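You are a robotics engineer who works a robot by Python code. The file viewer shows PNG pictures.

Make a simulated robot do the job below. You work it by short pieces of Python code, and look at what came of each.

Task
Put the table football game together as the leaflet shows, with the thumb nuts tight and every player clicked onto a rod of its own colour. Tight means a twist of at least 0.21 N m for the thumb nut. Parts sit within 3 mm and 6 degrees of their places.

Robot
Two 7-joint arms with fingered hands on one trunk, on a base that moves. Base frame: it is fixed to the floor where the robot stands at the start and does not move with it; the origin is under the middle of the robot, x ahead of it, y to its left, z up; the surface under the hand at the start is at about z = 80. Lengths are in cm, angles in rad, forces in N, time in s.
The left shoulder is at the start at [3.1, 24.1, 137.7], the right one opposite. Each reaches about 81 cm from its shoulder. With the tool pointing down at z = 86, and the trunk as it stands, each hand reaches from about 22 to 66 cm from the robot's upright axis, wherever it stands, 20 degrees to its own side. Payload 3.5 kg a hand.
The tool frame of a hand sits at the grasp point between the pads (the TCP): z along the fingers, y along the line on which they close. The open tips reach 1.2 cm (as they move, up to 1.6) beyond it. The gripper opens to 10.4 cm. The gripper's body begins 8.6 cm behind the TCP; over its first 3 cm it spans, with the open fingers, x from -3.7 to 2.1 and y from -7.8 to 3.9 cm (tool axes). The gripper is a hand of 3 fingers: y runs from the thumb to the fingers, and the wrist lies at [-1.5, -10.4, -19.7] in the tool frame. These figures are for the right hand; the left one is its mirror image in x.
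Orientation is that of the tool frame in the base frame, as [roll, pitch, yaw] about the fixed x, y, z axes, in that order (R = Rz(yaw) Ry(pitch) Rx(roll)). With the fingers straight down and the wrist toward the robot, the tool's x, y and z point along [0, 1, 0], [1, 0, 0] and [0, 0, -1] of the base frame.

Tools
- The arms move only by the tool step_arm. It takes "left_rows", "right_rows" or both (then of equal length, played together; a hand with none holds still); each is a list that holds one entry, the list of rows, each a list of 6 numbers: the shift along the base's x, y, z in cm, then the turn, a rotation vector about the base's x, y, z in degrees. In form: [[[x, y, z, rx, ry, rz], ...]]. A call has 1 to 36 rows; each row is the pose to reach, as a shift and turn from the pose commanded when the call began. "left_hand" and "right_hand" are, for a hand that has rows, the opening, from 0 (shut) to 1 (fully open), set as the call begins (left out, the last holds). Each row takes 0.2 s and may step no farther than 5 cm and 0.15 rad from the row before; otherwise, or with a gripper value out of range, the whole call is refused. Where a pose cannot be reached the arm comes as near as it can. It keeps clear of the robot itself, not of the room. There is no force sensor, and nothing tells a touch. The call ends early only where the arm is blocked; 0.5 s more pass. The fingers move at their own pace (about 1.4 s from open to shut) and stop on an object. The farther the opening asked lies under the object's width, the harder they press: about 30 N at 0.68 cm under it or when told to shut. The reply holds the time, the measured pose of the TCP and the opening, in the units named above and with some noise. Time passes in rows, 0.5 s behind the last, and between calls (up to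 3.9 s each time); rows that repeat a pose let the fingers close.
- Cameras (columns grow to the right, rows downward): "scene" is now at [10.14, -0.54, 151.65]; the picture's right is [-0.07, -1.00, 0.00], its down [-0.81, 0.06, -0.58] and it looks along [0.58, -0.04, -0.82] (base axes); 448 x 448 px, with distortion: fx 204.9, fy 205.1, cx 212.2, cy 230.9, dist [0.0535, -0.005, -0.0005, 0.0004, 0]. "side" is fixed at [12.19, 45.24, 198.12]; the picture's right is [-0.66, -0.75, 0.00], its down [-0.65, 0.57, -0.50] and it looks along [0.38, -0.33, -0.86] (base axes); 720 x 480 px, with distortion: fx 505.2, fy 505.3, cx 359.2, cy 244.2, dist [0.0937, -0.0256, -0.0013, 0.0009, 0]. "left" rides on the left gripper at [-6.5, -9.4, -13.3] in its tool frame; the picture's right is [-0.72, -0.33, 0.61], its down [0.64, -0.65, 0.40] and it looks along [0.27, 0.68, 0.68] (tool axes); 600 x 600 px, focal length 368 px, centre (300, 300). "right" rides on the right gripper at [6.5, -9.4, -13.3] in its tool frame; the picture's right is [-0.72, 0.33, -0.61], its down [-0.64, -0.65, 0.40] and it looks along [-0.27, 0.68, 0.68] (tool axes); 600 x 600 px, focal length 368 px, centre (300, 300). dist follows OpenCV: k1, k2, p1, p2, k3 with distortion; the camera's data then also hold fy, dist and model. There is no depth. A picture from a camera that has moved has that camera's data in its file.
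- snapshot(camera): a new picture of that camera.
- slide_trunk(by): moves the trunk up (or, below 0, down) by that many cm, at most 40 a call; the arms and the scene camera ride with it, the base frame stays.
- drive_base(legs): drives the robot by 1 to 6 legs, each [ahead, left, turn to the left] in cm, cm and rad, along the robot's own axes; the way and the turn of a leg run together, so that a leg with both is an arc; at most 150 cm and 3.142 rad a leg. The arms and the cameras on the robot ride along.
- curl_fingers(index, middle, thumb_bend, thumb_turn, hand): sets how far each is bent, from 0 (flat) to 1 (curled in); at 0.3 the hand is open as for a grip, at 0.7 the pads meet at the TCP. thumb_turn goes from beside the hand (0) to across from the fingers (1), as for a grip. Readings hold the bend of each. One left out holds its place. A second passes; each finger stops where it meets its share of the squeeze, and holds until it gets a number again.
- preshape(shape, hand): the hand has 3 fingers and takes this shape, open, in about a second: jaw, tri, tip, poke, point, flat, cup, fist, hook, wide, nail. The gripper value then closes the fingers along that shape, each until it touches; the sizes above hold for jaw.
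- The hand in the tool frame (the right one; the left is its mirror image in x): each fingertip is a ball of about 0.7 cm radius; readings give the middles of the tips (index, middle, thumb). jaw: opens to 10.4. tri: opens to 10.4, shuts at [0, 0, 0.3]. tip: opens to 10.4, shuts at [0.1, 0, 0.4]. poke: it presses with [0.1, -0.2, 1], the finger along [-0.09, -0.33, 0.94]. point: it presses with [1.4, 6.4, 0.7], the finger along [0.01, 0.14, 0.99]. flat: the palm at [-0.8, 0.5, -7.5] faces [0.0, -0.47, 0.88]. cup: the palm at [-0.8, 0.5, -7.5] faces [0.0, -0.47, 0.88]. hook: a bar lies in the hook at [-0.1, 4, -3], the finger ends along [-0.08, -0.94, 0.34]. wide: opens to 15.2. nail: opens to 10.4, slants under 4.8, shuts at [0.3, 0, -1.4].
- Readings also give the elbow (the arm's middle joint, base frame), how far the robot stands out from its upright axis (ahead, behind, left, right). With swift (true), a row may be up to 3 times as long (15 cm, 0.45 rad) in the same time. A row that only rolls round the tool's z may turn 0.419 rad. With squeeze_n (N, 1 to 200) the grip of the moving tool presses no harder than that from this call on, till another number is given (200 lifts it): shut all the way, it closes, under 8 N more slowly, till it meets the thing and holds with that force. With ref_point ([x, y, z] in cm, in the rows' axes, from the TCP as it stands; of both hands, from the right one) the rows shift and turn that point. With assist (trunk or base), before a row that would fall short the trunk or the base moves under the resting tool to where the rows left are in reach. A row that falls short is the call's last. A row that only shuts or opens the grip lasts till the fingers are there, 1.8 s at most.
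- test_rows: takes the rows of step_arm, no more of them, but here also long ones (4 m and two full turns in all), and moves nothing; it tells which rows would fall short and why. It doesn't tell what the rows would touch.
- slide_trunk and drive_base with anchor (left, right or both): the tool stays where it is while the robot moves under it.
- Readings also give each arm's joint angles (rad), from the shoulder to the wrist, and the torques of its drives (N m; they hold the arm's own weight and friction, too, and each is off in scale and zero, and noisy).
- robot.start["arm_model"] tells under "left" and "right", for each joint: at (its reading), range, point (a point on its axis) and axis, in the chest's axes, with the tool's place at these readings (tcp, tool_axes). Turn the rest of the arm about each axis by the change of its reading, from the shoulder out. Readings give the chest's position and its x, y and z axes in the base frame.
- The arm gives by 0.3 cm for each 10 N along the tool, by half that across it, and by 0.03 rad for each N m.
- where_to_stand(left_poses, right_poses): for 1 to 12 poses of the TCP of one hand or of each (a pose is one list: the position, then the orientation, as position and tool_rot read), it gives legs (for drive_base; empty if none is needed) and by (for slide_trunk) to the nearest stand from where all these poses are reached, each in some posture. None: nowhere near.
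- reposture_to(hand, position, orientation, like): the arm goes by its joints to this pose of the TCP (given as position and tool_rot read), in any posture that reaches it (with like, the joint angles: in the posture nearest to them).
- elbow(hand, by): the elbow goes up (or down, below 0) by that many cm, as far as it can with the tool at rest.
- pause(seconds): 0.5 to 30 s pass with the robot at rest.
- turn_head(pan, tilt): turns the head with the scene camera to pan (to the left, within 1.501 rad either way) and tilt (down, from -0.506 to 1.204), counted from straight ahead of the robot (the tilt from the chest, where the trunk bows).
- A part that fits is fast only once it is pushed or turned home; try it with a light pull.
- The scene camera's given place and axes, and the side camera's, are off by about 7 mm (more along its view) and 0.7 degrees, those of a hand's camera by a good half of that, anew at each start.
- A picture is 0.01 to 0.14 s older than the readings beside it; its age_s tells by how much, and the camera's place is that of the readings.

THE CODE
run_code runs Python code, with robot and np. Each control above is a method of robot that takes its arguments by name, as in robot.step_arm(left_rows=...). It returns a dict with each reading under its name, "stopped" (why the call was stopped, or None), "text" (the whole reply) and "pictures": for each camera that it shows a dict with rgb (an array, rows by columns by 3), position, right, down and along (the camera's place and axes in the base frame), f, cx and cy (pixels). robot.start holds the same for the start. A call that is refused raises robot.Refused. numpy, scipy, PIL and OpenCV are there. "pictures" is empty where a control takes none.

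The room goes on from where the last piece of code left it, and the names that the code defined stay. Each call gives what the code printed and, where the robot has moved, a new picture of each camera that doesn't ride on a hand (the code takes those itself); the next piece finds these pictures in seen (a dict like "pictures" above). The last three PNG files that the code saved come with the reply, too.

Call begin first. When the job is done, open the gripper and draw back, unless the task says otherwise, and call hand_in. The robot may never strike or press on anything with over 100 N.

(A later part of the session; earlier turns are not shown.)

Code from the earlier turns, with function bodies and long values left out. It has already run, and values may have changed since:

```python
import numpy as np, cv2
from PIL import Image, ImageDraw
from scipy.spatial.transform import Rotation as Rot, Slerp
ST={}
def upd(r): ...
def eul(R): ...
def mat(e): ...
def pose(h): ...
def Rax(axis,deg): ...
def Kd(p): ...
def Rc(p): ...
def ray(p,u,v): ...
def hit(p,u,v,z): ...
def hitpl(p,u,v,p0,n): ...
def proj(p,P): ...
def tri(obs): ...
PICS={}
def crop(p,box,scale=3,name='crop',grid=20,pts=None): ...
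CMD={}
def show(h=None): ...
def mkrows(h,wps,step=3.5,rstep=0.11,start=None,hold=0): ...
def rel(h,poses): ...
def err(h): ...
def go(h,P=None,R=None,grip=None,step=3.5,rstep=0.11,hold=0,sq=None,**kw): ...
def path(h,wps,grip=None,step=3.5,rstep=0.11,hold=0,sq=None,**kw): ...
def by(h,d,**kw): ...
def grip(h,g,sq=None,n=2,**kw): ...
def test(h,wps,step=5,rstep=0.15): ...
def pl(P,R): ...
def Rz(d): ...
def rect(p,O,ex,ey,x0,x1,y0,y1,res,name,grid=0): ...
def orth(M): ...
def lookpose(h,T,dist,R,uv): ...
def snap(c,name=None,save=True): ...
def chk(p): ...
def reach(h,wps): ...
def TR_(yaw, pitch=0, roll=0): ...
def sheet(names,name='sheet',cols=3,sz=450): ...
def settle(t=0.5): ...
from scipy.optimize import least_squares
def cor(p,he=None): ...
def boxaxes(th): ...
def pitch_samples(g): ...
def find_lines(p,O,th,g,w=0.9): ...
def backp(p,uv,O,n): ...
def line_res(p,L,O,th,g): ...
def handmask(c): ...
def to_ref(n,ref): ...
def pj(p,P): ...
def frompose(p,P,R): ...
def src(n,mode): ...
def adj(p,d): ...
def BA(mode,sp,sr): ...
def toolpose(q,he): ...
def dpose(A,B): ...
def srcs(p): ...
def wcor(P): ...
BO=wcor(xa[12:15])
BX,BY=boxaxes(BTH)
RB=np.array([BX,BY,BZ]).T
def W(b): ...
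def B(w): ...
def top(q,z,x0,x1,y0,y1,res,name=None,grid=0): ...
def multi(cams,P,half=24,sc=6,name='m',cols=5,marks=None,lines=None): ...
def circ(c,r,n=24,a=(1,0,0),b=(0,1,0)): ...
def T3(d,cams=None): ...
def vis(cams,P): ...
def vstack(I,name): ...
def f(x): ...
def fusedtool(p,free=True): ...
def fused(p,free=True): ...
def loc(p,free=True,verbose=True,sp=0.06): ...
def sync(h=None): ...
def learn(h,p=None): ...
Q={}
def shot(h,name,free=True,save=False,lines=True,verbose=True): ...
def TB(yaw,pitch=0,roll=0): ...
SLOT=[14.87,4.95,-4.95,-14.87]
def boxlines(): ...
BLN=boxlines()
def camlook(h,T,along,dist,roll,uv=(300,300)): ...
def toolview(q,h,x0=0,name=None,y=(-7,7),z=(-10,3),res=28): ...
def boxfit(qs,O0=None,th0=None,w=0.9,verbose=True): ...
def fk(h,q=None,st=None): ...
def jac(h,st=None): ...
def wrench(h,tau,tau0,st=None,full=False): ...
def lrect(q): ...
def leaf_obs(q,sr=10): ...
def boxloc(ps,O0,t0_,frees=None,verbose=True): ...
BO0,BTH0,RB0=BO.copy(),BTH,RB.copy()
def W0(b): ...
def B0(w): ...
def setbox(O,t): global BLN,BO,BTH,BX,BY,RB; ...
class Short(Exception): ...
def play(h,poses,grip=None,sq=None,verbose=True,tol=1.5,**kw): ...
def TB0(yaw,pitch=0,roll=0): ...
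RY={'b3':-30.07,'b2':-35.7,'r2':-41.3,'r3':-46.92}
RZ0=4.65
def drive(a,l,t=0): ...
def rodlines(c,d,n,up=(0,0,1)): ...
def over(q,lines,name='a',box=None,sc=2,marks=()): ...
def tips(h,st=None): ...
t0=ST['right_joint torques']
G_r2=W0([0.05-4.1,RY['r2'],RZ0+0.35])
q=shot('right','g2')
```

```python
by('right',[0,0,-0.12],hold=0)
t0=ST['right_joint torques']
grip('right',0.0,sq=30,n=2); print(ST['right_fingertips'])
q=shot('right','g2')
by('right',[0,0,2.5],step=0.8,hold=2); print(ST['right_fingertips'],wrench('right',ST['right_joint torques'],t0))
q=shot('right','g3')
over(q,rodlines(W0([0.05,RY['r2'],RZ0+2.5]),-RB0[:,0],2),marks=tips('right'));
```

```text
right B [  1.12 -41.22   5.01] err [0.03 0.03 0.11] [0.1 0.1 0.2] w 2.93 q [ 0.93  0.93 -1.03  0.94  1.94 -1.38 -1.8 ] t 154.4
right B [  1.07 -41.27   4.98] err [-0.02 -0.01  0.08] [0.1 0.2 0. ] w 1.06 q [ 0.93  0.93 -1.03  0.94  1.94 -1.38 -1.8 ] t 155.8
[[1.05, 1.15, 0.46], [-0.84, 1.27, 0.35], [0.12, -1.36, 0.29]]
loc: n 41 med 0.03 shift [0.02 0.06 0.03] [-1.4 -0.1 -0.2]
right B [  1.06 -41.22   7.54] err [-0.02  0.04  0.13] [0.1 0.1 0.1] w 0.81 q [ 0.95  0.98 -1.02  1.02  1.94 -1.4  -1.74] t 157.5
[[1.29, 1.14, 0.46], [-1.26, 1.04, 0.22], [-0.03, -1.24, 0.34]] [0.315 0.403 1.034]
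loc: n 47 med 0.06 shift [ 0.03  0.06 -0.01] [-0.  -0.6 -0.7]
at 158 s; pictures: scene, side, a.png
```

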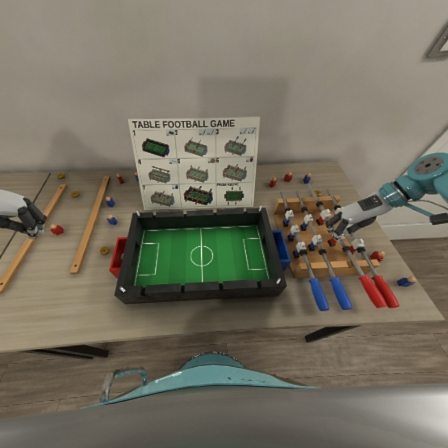

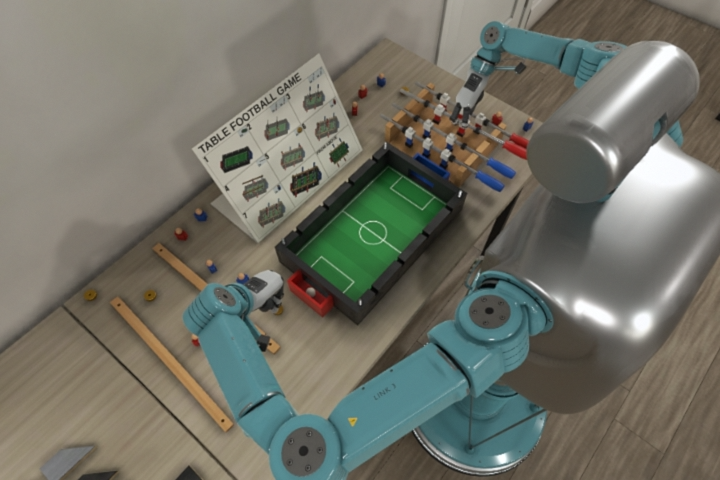

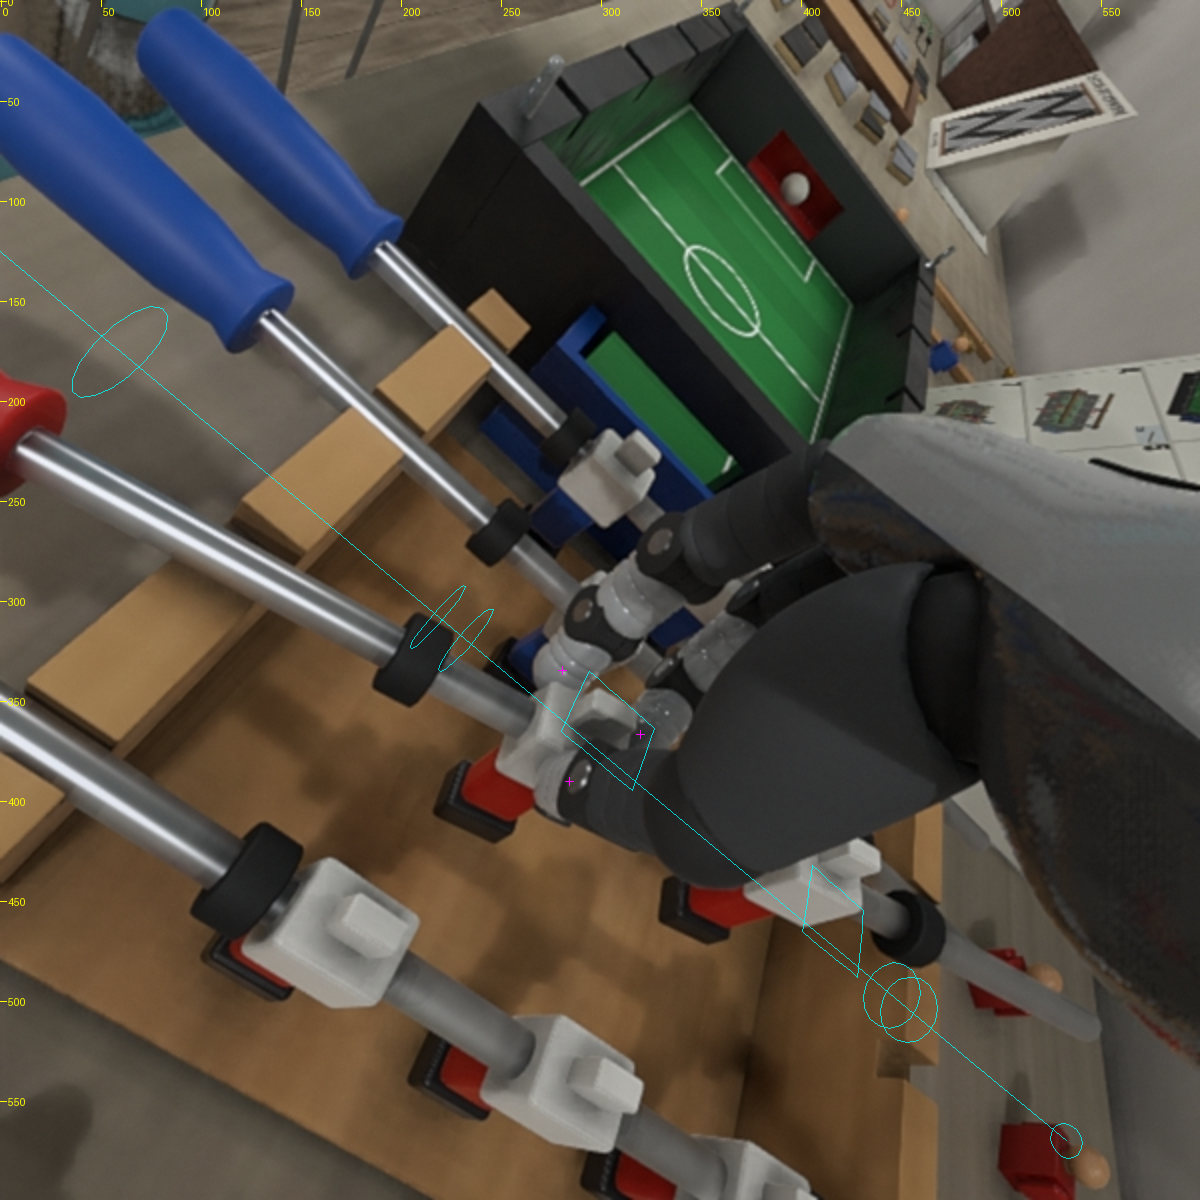

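```python
def rodfit(obs,c0,d0):
    """obs: list of (camera,t,u,v)"""
    def mk(x): 
        d=Rot.from_rotvec([0,0,x[3]]).apply(d0)*np.cos(x[4])+np.array([0,0,np.sin(x[4])]); return x[:3],d/np.linalg.norm(d)
    def f(x):
        c,d=mk(x); return np.concatenate([proj(q,c+d*t)[0]-[u,v] for q,t,u,v in obs])
    s=least_squares(f,np.r_[c0,0,0]);c,d=mk(s.x)
    db=d@RB; print('centre B',B(c).round(2),'yaw',np.degrees(np.arctan(db[1]/db[0])).round(1),'handle up',np.degrees(np.arcsin(d[2])).round(1),'res',s.fun.round(1))
    return c,d
q=Q['g3']
c,d=rodfit([(q,16.45,14,222),(q,8.25,206.5,329.5),(q,-8.25,454,464),(q,-17,543,513)],W0([0,-41,7]),-RB0[:,0])
settle(2);print(ST['right_fingertips'],ST['right_gripper_width'])
q=shot('right','g4')
over(q,rodlines(c,d,2),marks=tips('right'));
```

```text
centre B [  4.93 -40.59   6.94] yaw 9.3 handle up -4.8 res [-0.2  0.6  0.2 -1.   0.4  0.5 -0.4 -0. ]
[[1.23, 1.21, 0.41], [-0.78, 1.07, 0.3], [0.28, -1.32, 0.2]] 0.93
loc: n 45 med 0.05 shift [ 0.05  0.08 -0.02] [-0.7 -0.3 -1.5]
at 160 s; pictures: scene, side, a.png
```

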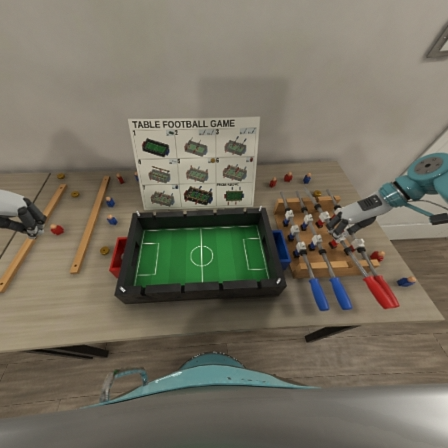

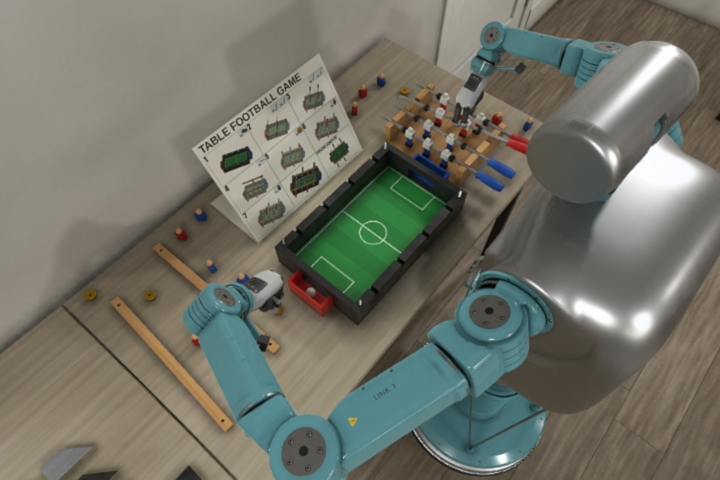

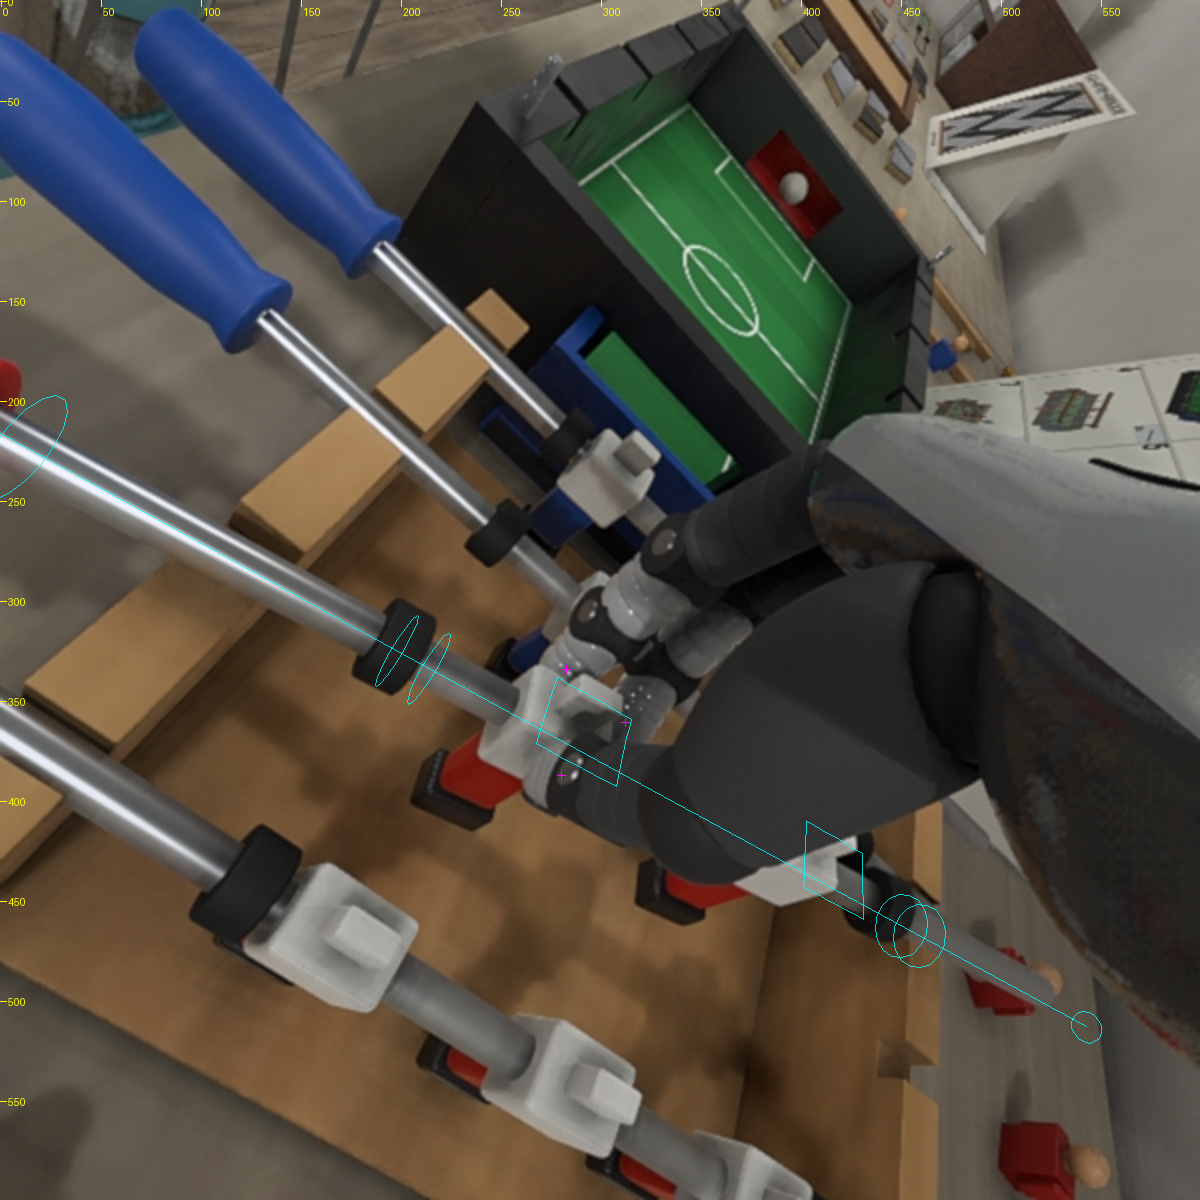

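```python
c,d=rodfit([(q,8.25,197.5,323),(q,-8.25,439,452),(q,-17,523,492)],c,d*[1,1,0]/np.linalg.norm(d[:2]))
grip('right',0.0,sq=14,n=3);print(ST['right_fingertips'],ST['right_gripper_width'])
settle(1);print(ST['right_fingertips'],ST['right_gripper_width'])
q=shot('right','g4')
over(q,rodlines(c,d,2),marks=tips('right'));
ql=shot('left','g4l')
over(ql,rodlines(c,d,2),name='b',box=(300,0,600,300),sc=3);
```

```text
centre B [  4.45 -40.23   6.53] yaw 11.6 handle up -3.0 res [-0.2  0.4  0.9 -1.8 -0.7  1.3]
right B [  1.07 -41.2    7.54] err [-0.01  0.06  0.12] [0.2 0.1 0. ] w 0.94 q [ 0.95  0.97 -1.02  1.02  1.94 -1.4  -1.73] t 160.7
[[0.82, 1.35, 0.5], [-0.78, 1.07, 0.3], [0.09, -1.35, 0.24]] 0.94
[[1.08, 1.28, 0.53], [-0.78, 1.07, 0.3], [0.09, -1.35, 0.24]] 0.94
loc: n 51 med 0.04 shift [ 0.04  0.08 -0.01] [-0.9 -0.2 -0.7]
loc: n 122 med 0.08 shift [ 0.02 -0.05 -0.01] [-0.4  0.5 -0.7]
at 162 s; pictures: scene, side, a.png, b.png
```

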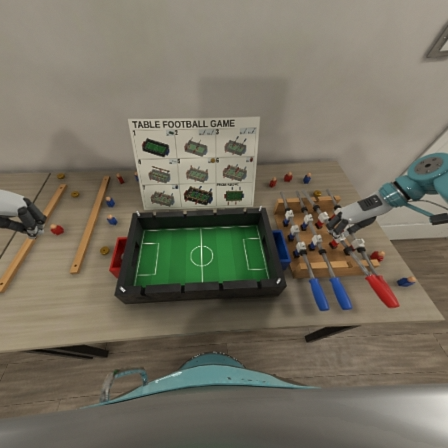

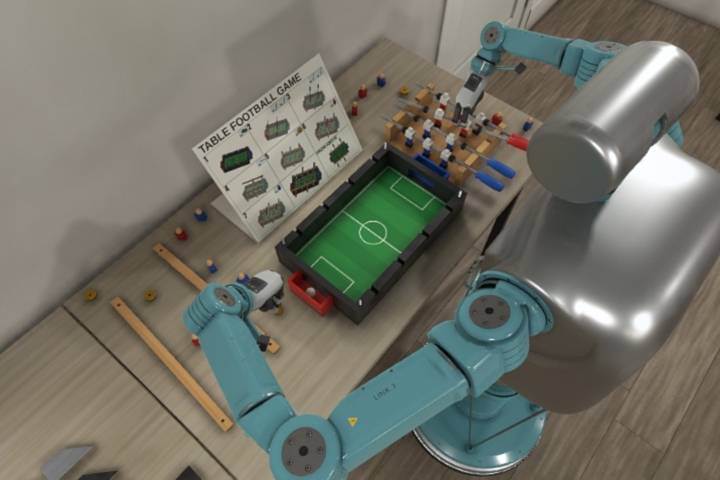

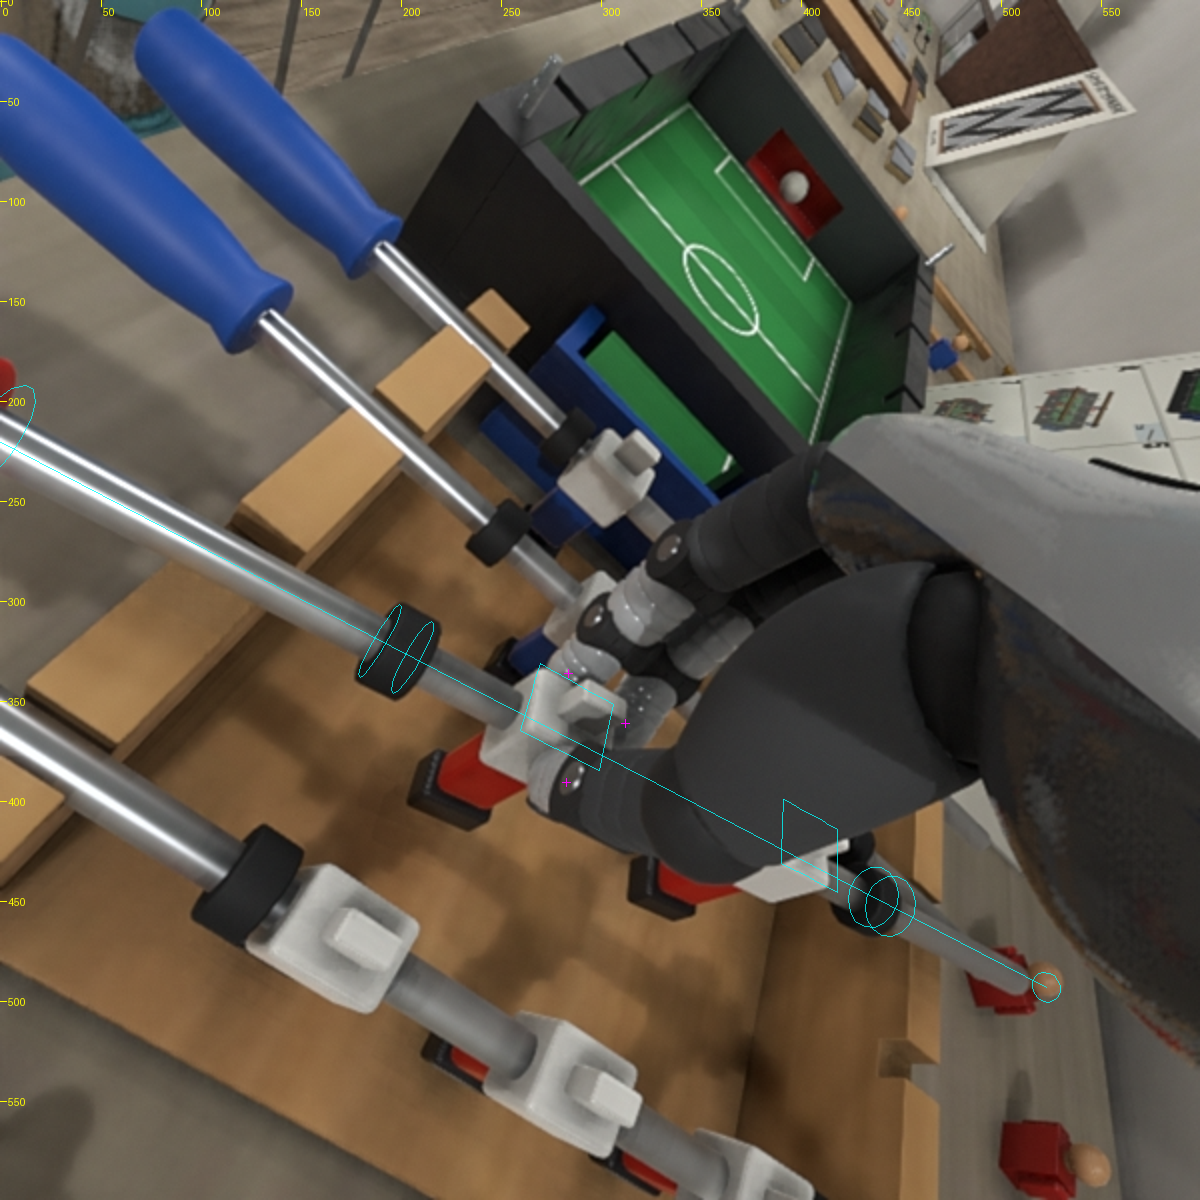

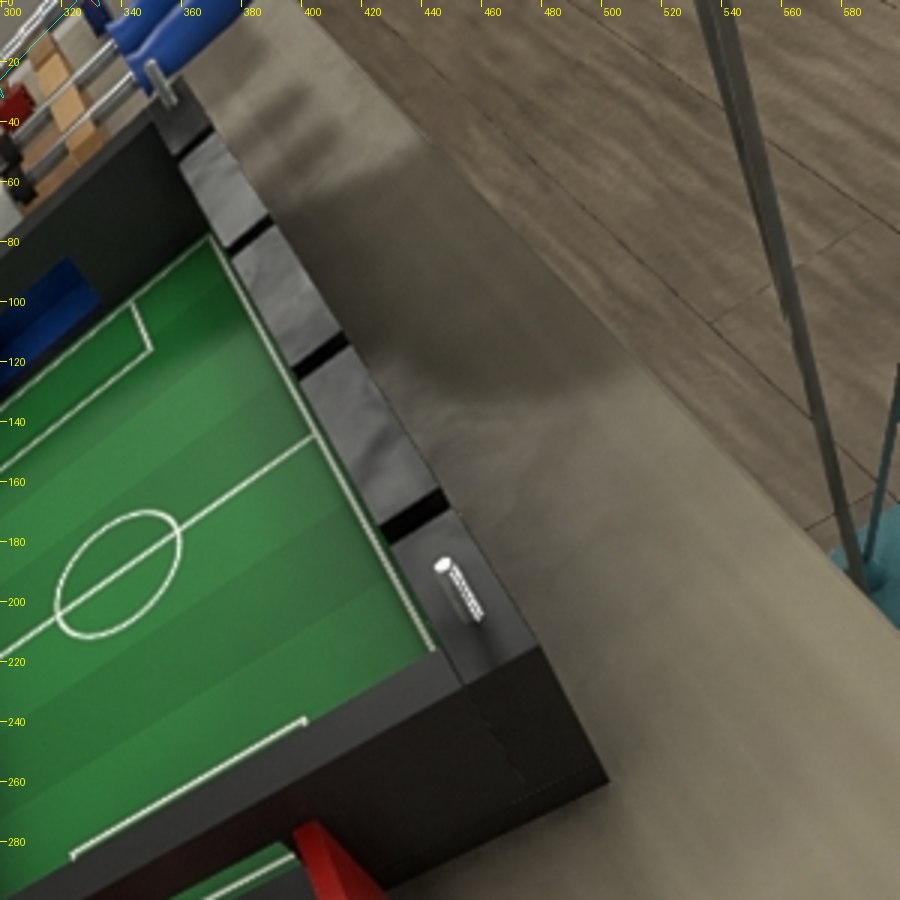

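```python
c,d=rodfit([(q,8.25,199.5,325),(q,-8.25,434,452),(q,-17,509,491)],c,d*[1,1,0]/np.linalg.norm(d[:2]))
qq=cor(frompose(PICS['g4'],W0([-1.1,RY['r2'],RZ0+0.3+2.5]),TB0(90)))
rodfit([(qq,8.25,159,287),(qq,-8.25,443,469),(qq,-17,566,549)],c,-RB0[:,0])
by('right',[0,0,1.0],step=0.5,hold=2)
q=shot('right','g5')
over(q,rodlines(c+[0,0,1],d,2),marks=tips('right'));print(ST['right_fingertips'])
```

```text
centre B [  4.43 -40.45   6.66] yaw 12.7 handle up 0.5 res [-0.1  0.1  0.3 -0.6 -0.2  0.4]
centre B [  5.07 -41.34   7.28] yaw 0.9 handle up -11.2 res [ 0.1 -0.1 -0.2  0.4  0.2 -0.3]
right B [  1.07 -41.18   8.56] err [-0.01  0.07  0.13] [0.1 0.1 0. ] w 1.11 q [ 0.95  1.   -1.01  1.06  1.94 -1.41 -1.71] t 162.6
loc: n 53 med 0.05 shift [-0.01  0.06 -0.01] [-0.8 -0.1  0.3]
[[0.83, 1.2, 0.38], [-0.89, 1.21, 0.3], [-0.19, -1.41, 0.29]]
at 163 s; pictures: scene, side, a.png
```

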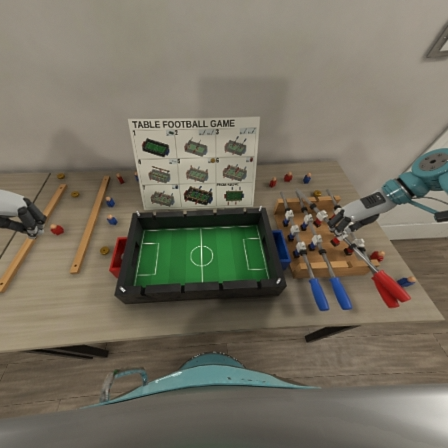

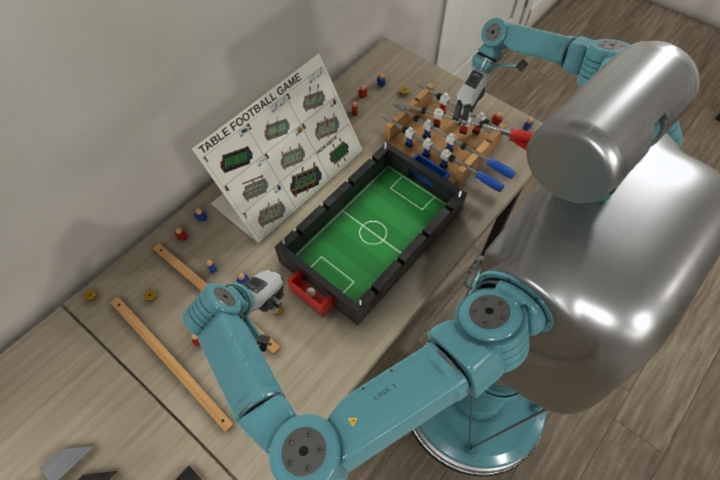

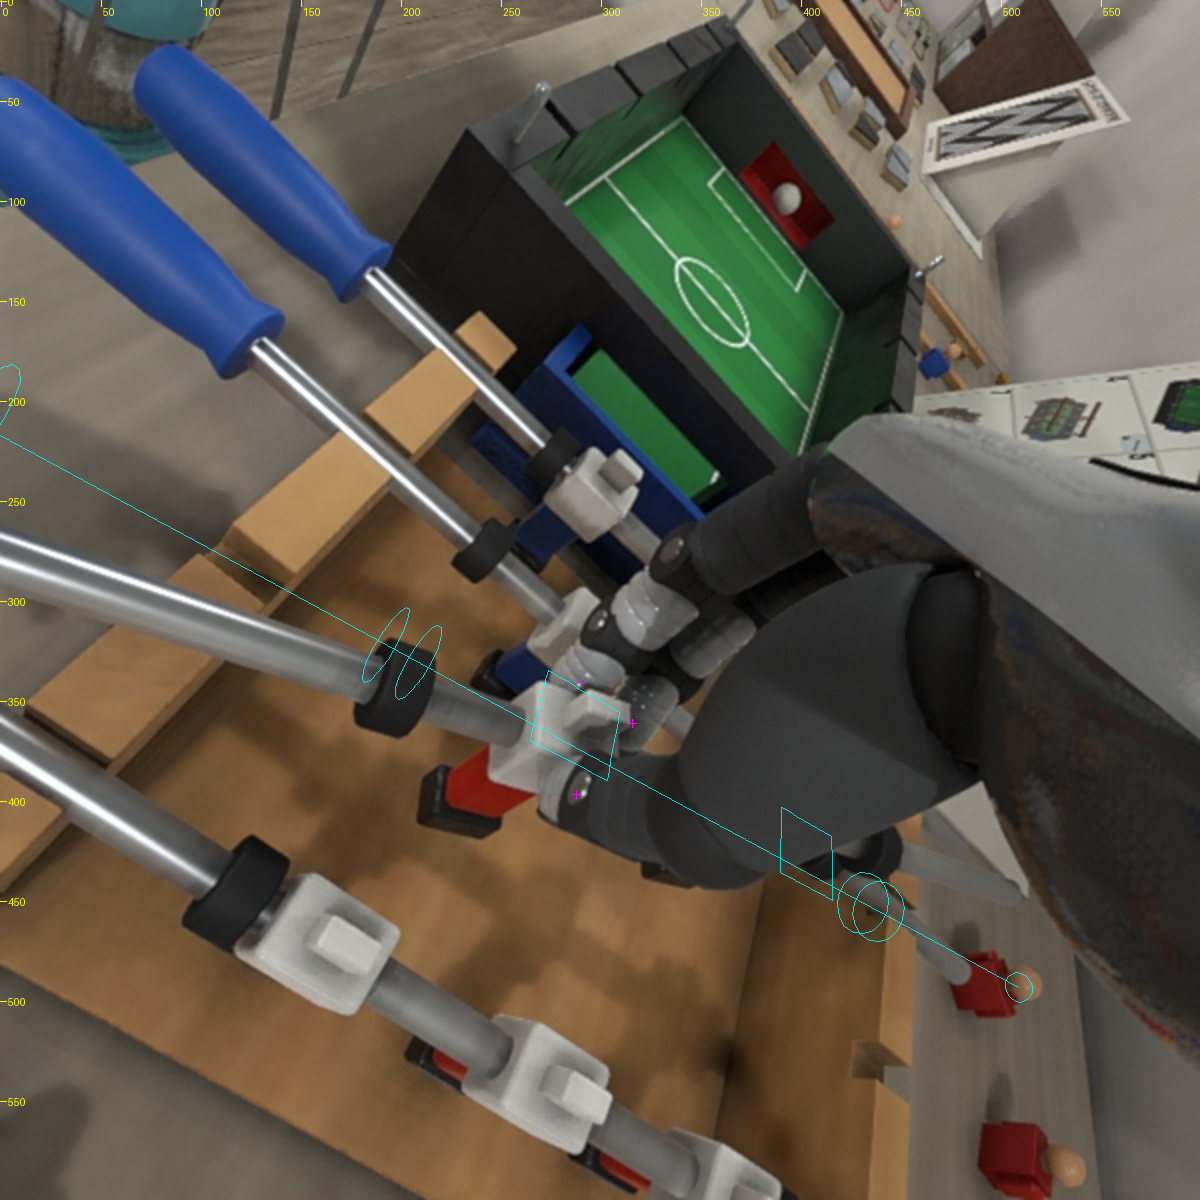

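```python
c,d=rodfit([(q,8.25,197,343),(q,-8.25,438,426),(q,-17,505,445.5)],c,d*[1,1,0]/np.linalg.norm(d[:2]))
def xform(h,Rm,pivot,shift=(0,0,0)):
    P,R=CMD[h]; return pivot+Rm@(P-pivot)+np.array(shift),Rm@R
def align(d,dt):
    ax=np.cross(d,dt);return Rot.from_rotvec(ax/np.linalg.norm(ax)*np.arcsin(np.linalg.norm(ax))).as_matrix()
Rm=align(d,-RB0[:,0]);hub=c+d*4.1;tg=W0([-4.05,RY['r2'],0]);tg[2]=hub[2]
P,R=xform('right',Rm,hub,tg-hub);print(P-CMD['right'][0],reach('right',[(P,R)]))
go('right',P,R,rstep=0.04,hold=2)
q=shot('right','g6')
c=tg+RB0[:,0]*4.1;d=-RB0[:,0]
over(q,rodlines(c,d,2),marks=tips('right'));print(ST['right_fingertips'])
```

```text
centre B [  4.14 -40.41   8.47] yaw 22.6 handle up 1.6 res [-0.1  0.3  0.5 -1.5 -0.4  1.2]
[0.91  0.529 0.024] True
right B [  2.08 -40.82   8.48] err [0.03 0.02 0.01] [-0.   0.1 -0.1] w 1.08 q [ 0.83  1.12 -0.96  1.29  1.94 -1.08 -1.34] t 165.2
loc: n 46 med 0.09 shift [-0.01  0.25  0.02] [-3.1 -0.1 -0.5]
[[0.86, 1.14, 0.49], [-0.89, 1.21, 0.3], [-0.02, -1.4, 0.34]]
at 165 s; pictures: scene, side, a.png
```

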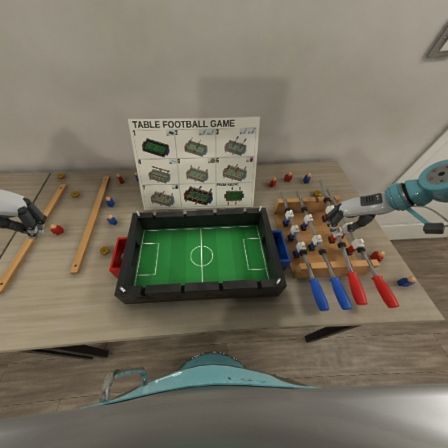

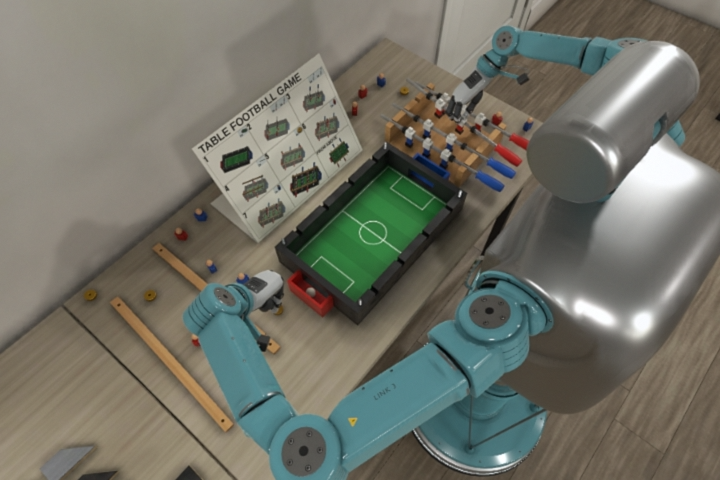

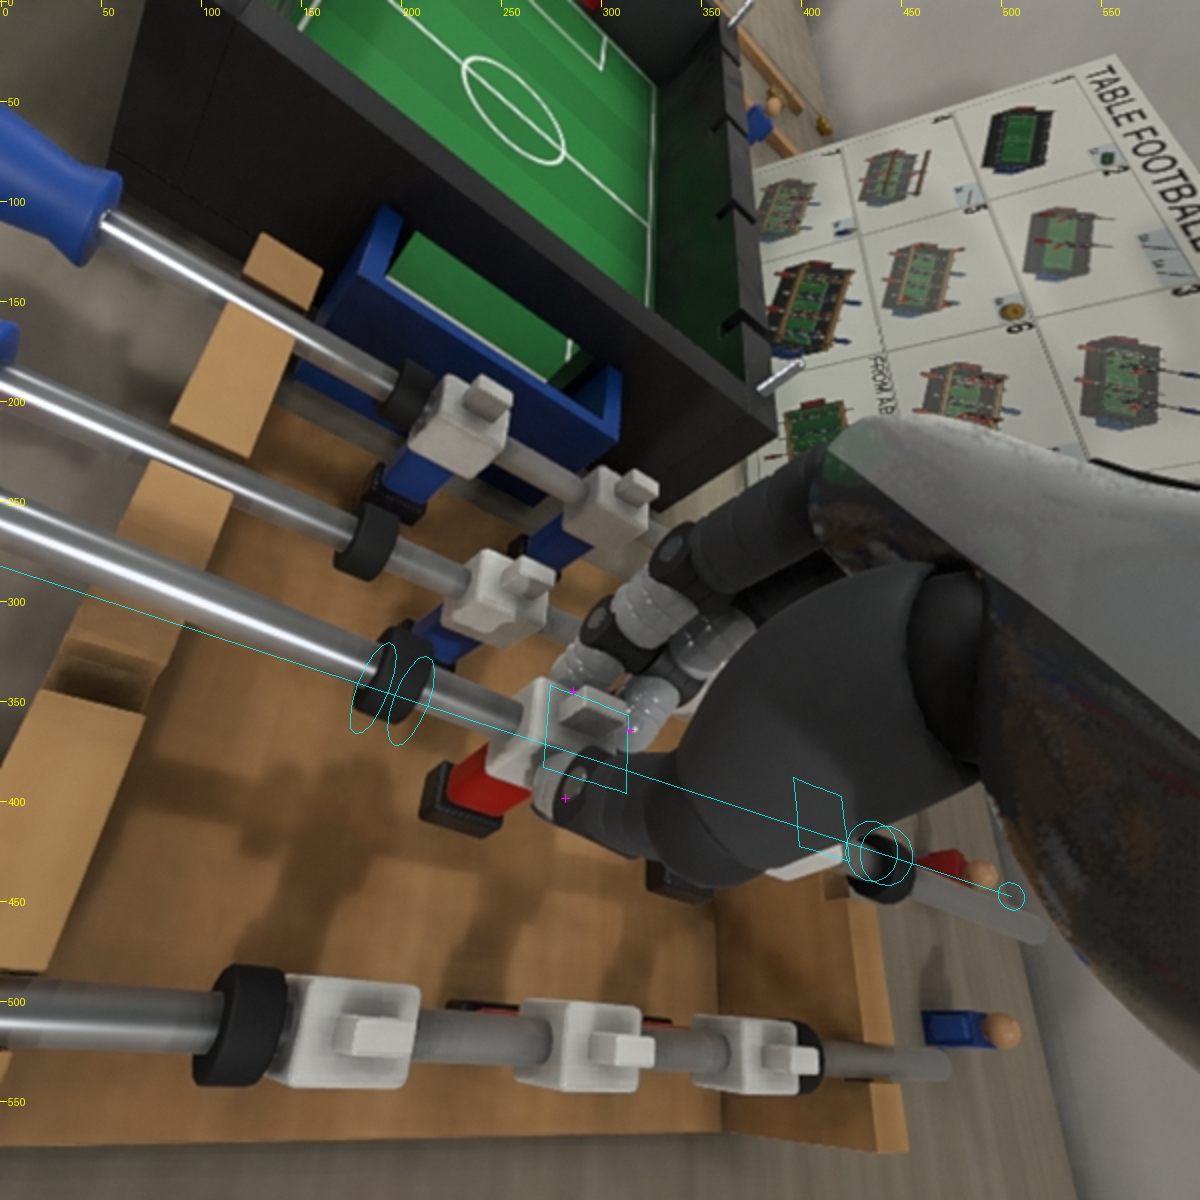

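```python
I=[]
for i in range(4):
    settle(0.5 if i<3 else 2); q=shot('right','g6',verbose=False); I.append(over(q,rodlines(c,d,2),box=(0,230,600,490),sc=2,name='tmp'))
import os; os.remove('tmp.png')
vstack(I,'a');print(ST['right_fingertips'])
```

```text
[[0.86, 1.14, 0.49], [-0.92, 1.14, 0.3], [-0.02, -1.4, 0.34]]
at 169 s; pictures: scene, side
```

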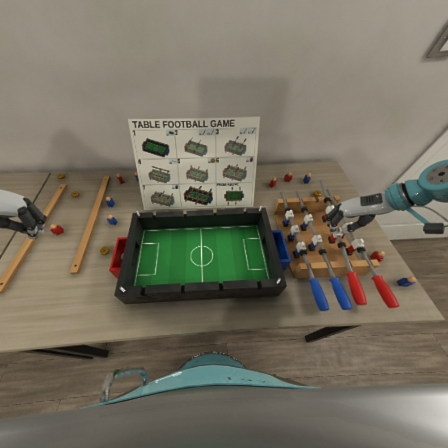

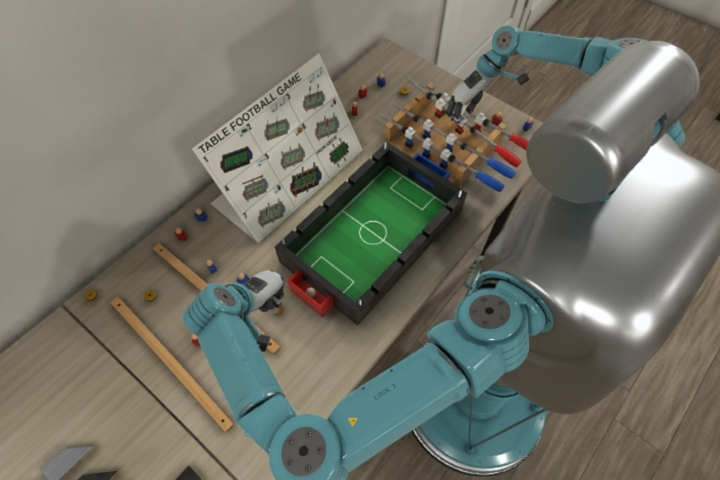

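View /workdir/runs/start0/a.png

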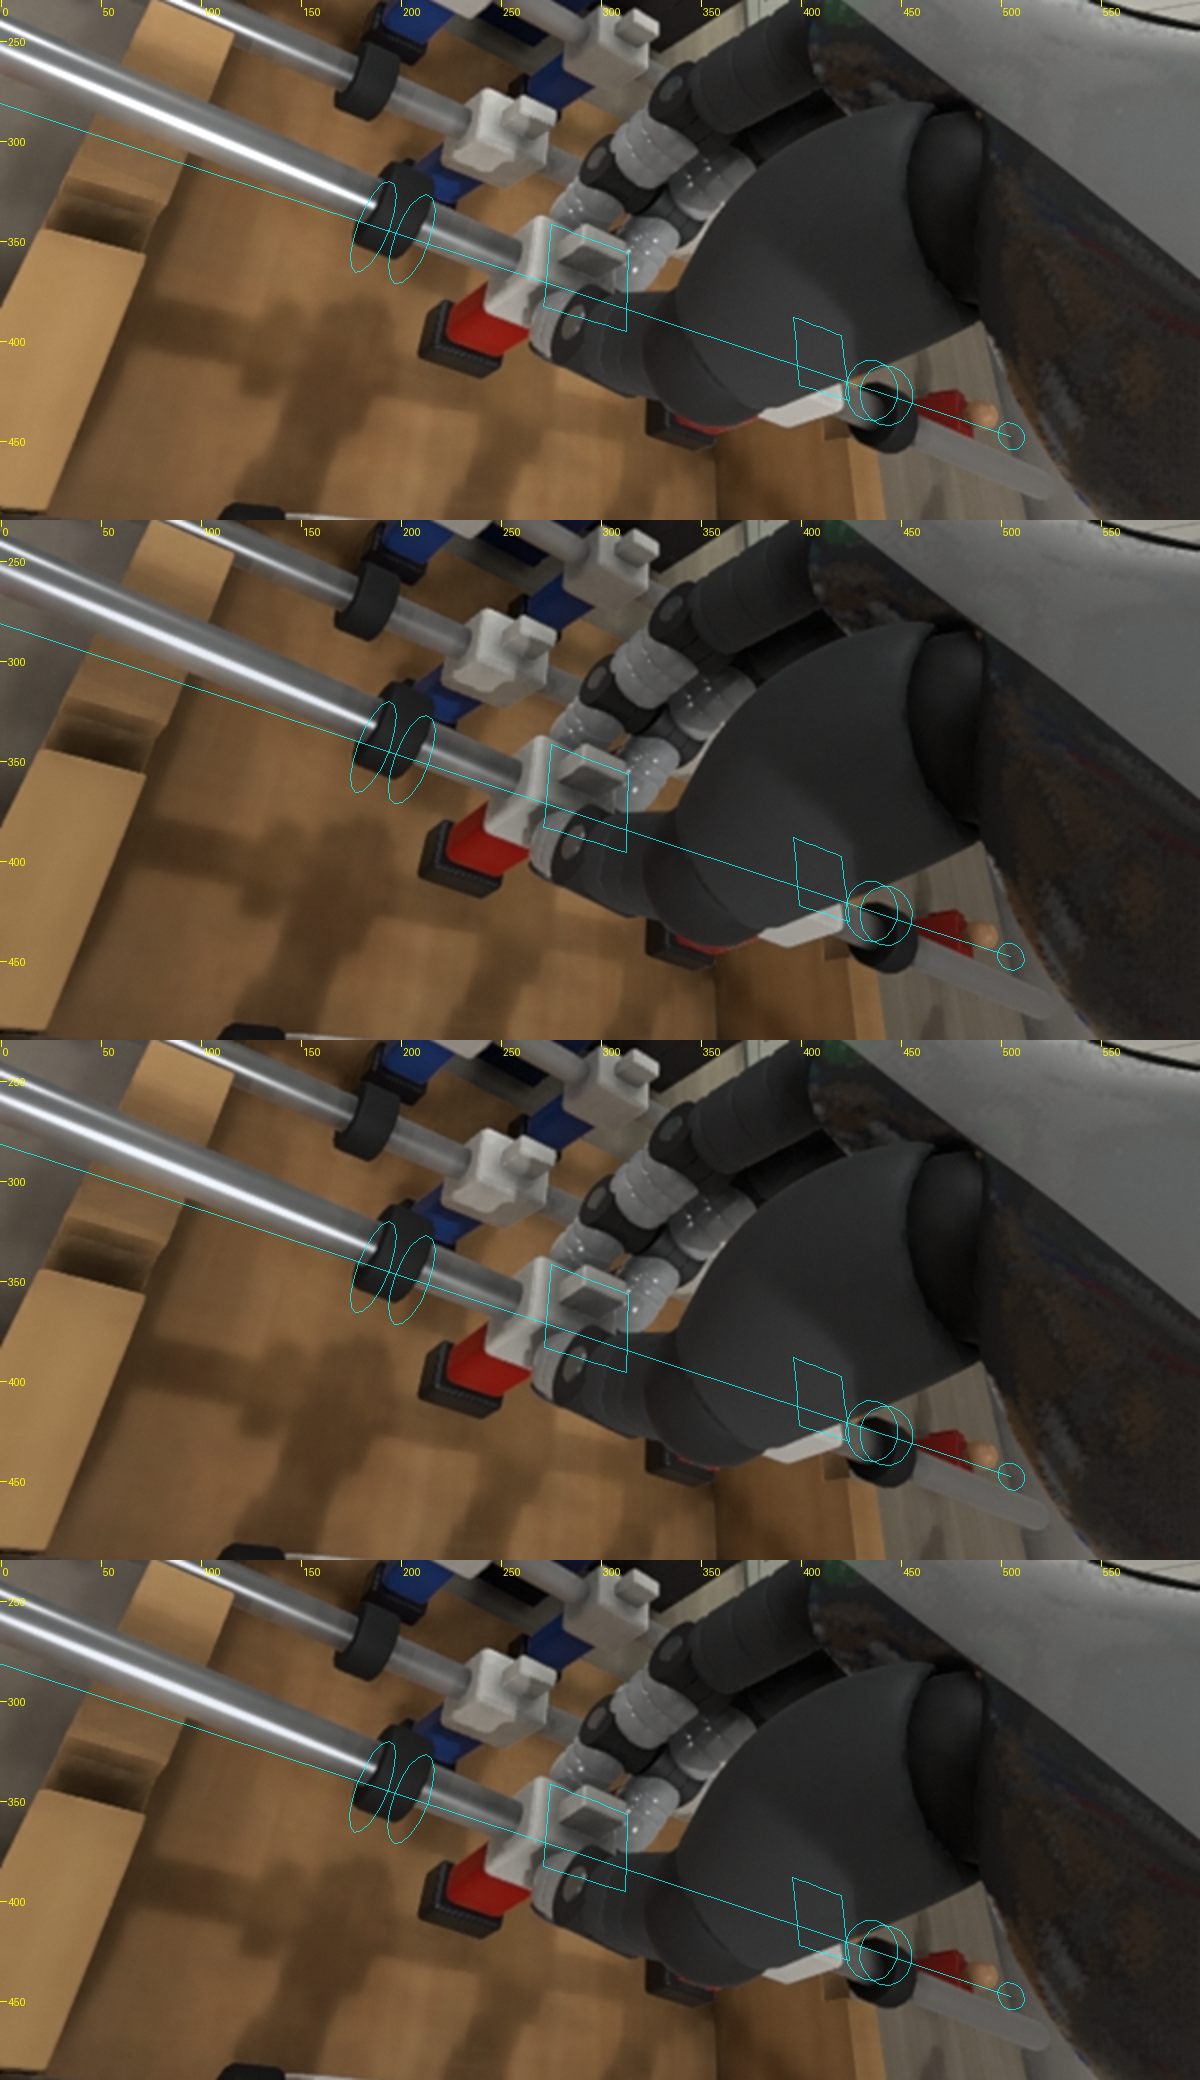

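```python
def smooth(h,wps,vmax=2.5,rmax=0.07,hold=1,ramp=3):
    """rows with eased starts and stops at each waypoint"""
    out=[];Pa,Ra=CMD[h]
    for Pb,Rb in wps:
        Pb=np.array(Pb,float);Rb=Ra if Rb is None else Rb
        rv=Rot.from_matrix(Rb@Ra.T).as_rotvec()
        n0=max(np.linalg.norm(Pb-Pa)/vmax,np.linalg.norm(rv)/rmax,0.01)
        n=int(np.ceil(n0))+ramp-1
        w=np.array([min(1,(i+1)/ramp,(n-i)/ramp) for i in range(n)],float)
        while w.sum()<n0: n+=1;w=np.array([min(1,(i+1)/ramp,(n-i)/ramp) for i in range(n)],float)
        for t in np.cumsum(w)/w.sum(): out.append((Pa+(Pb-Pa)*t,Rot.from_rotvec(rv*t).as_matrix()@Ra))
        Pa,Ra=Pb,Rb
    return out+[out[-1]]*hold
def glide(h,wps,vmax=2.5,rmax=0.07,hold=1,check=True,**kw):
    if check:
        t=test(h,[(P,R) for P,R in wps])
        if 'every row is in reach' not in t: print(t); raise Short('test')
    for wp in wps[:-1]: play(h,smooth(h,[wp],vmax,rmax,0),verbose=False,**kw); kw.pop('grip',None)
    return play(h,smooth(h,wps[-1:],vmax,rmax,hold),**kw)
def crop_(q,box,sc,grid):
    img=Image.fromarray(q['rgb']);x0,y0,x1,y1=box
    im=img.crop(box).resize((int((x1-x0)*sc),int((y1-y0)*sc)),Image.BICUBIC);d=ImageDraw.Draw(im)
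    for x in range(int(np.ceil(x0/grid))*grid,x1,grid):
        X=(x-x0+.5)*sc; d.line([(X,0),(X,6)],fill=(255,255,0)); d.text((X+2,6),str(x),fill=(255,255,0))
    for y in range(int(np.ceil(y0/grid))*grid,y1,grid):
        Y=(y-y0+.5)*sc; d.line([(0,Y),(6,Y)],fill=(255,255,0)); d.text((8,Y-5),str(y),fill=(255,255,0))
    return im
def over(q,lines=(),name='a',box=None,sc=2,marks=(),alpha=200):
    H_,W_=q['rgb'].shape[:2]; box=box or (0,0,W_,H_)
    im=crop_(q,box,sc,10 if sc>5 else 20 if sc>2.5 else 50);d=ImageDraw.Draw(im,'RGBA')
    for L in lines:
        L=np.array(L)
        if len(L)<6: L=np.vstack([np.linspace(L[i],L[i+1],8) for i in range(len(L)-1)])
        L=L[(L-q['position'])@q['along']>2]
        if len(L)<2: continue
        pts=(proj(q,L)-box[:2]+.5)*sc; d.line([tuple(t) for t in pts],fill=(0,255,255,alpha))
    for M in marks:
        a,b=(proj(q,M)[0]-box[:2]+.5)*sc
        d.line([(a-4,b),(a+4,b)],fill=(255,0,255));d.line([(a,b-4),(a,b+4)],fill=(255,0,255))
    if name: im.save(name+'.png')
    return im
c,d=rodfit([(q,8.25,195.5,334.5),(q,-8.25,440,436.5),(q,-17,518,466.5)],c,d)
Rm=align(d,-BX);hub=c+d*4.1
P1,R1=xform('right',Rm,hub,[0,0,BO[2]+15.5-hub[2]])
P2,R2=xform('right',Rm,hub,W([-4.1,SLOT[0],15.5])-hub)
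P3,R3=xform('right',Rm,hub,W([-4.1,SLOT[0],11.5])-hub)
glide('right',[(P1,R1),(P2,R2),(P3,R3)],vmax=2.2,hold=3)
q=shot('right','g7');c=W([0,SLOT[0],11.5]);d=-BX
over(q,rodlines(c,d,2)+BLN);print(ST['right_fingertips'])
ql=shot('left','g7l');over(ql,rodlines(c,d,2),name='b');
```

```text
centre B [  5.56 -40.92   7.86] yaw -4.9 handle up -4.1 res [-0.1  0.2  0.4 -1.  -0.3  0.8]
right B [-3.47 14.7  12.34] err [-0.01  0.05 -0.04] [ 0.1 -0.1 -0.2] w 1.09 q [ 1.13  0.   -1.37  1.4   1.03 -1.02  0.06] t 177.8
loc: n 43 med 0.03 shift [-0.03  0.02  0.06] [ 0.6 -0.1 -0.4]
[[0.72, 1.21, 0.51], [-0.92, 1.14, 0.3], [-0.07, -1.35, 0.33]]
loc: n 66 med 0.04 shift [ 0.01 -0.05 -0.01] [-0.1 -0.  -0.7]
at 178 s; pictures: scene, side, a.png, b.png
```

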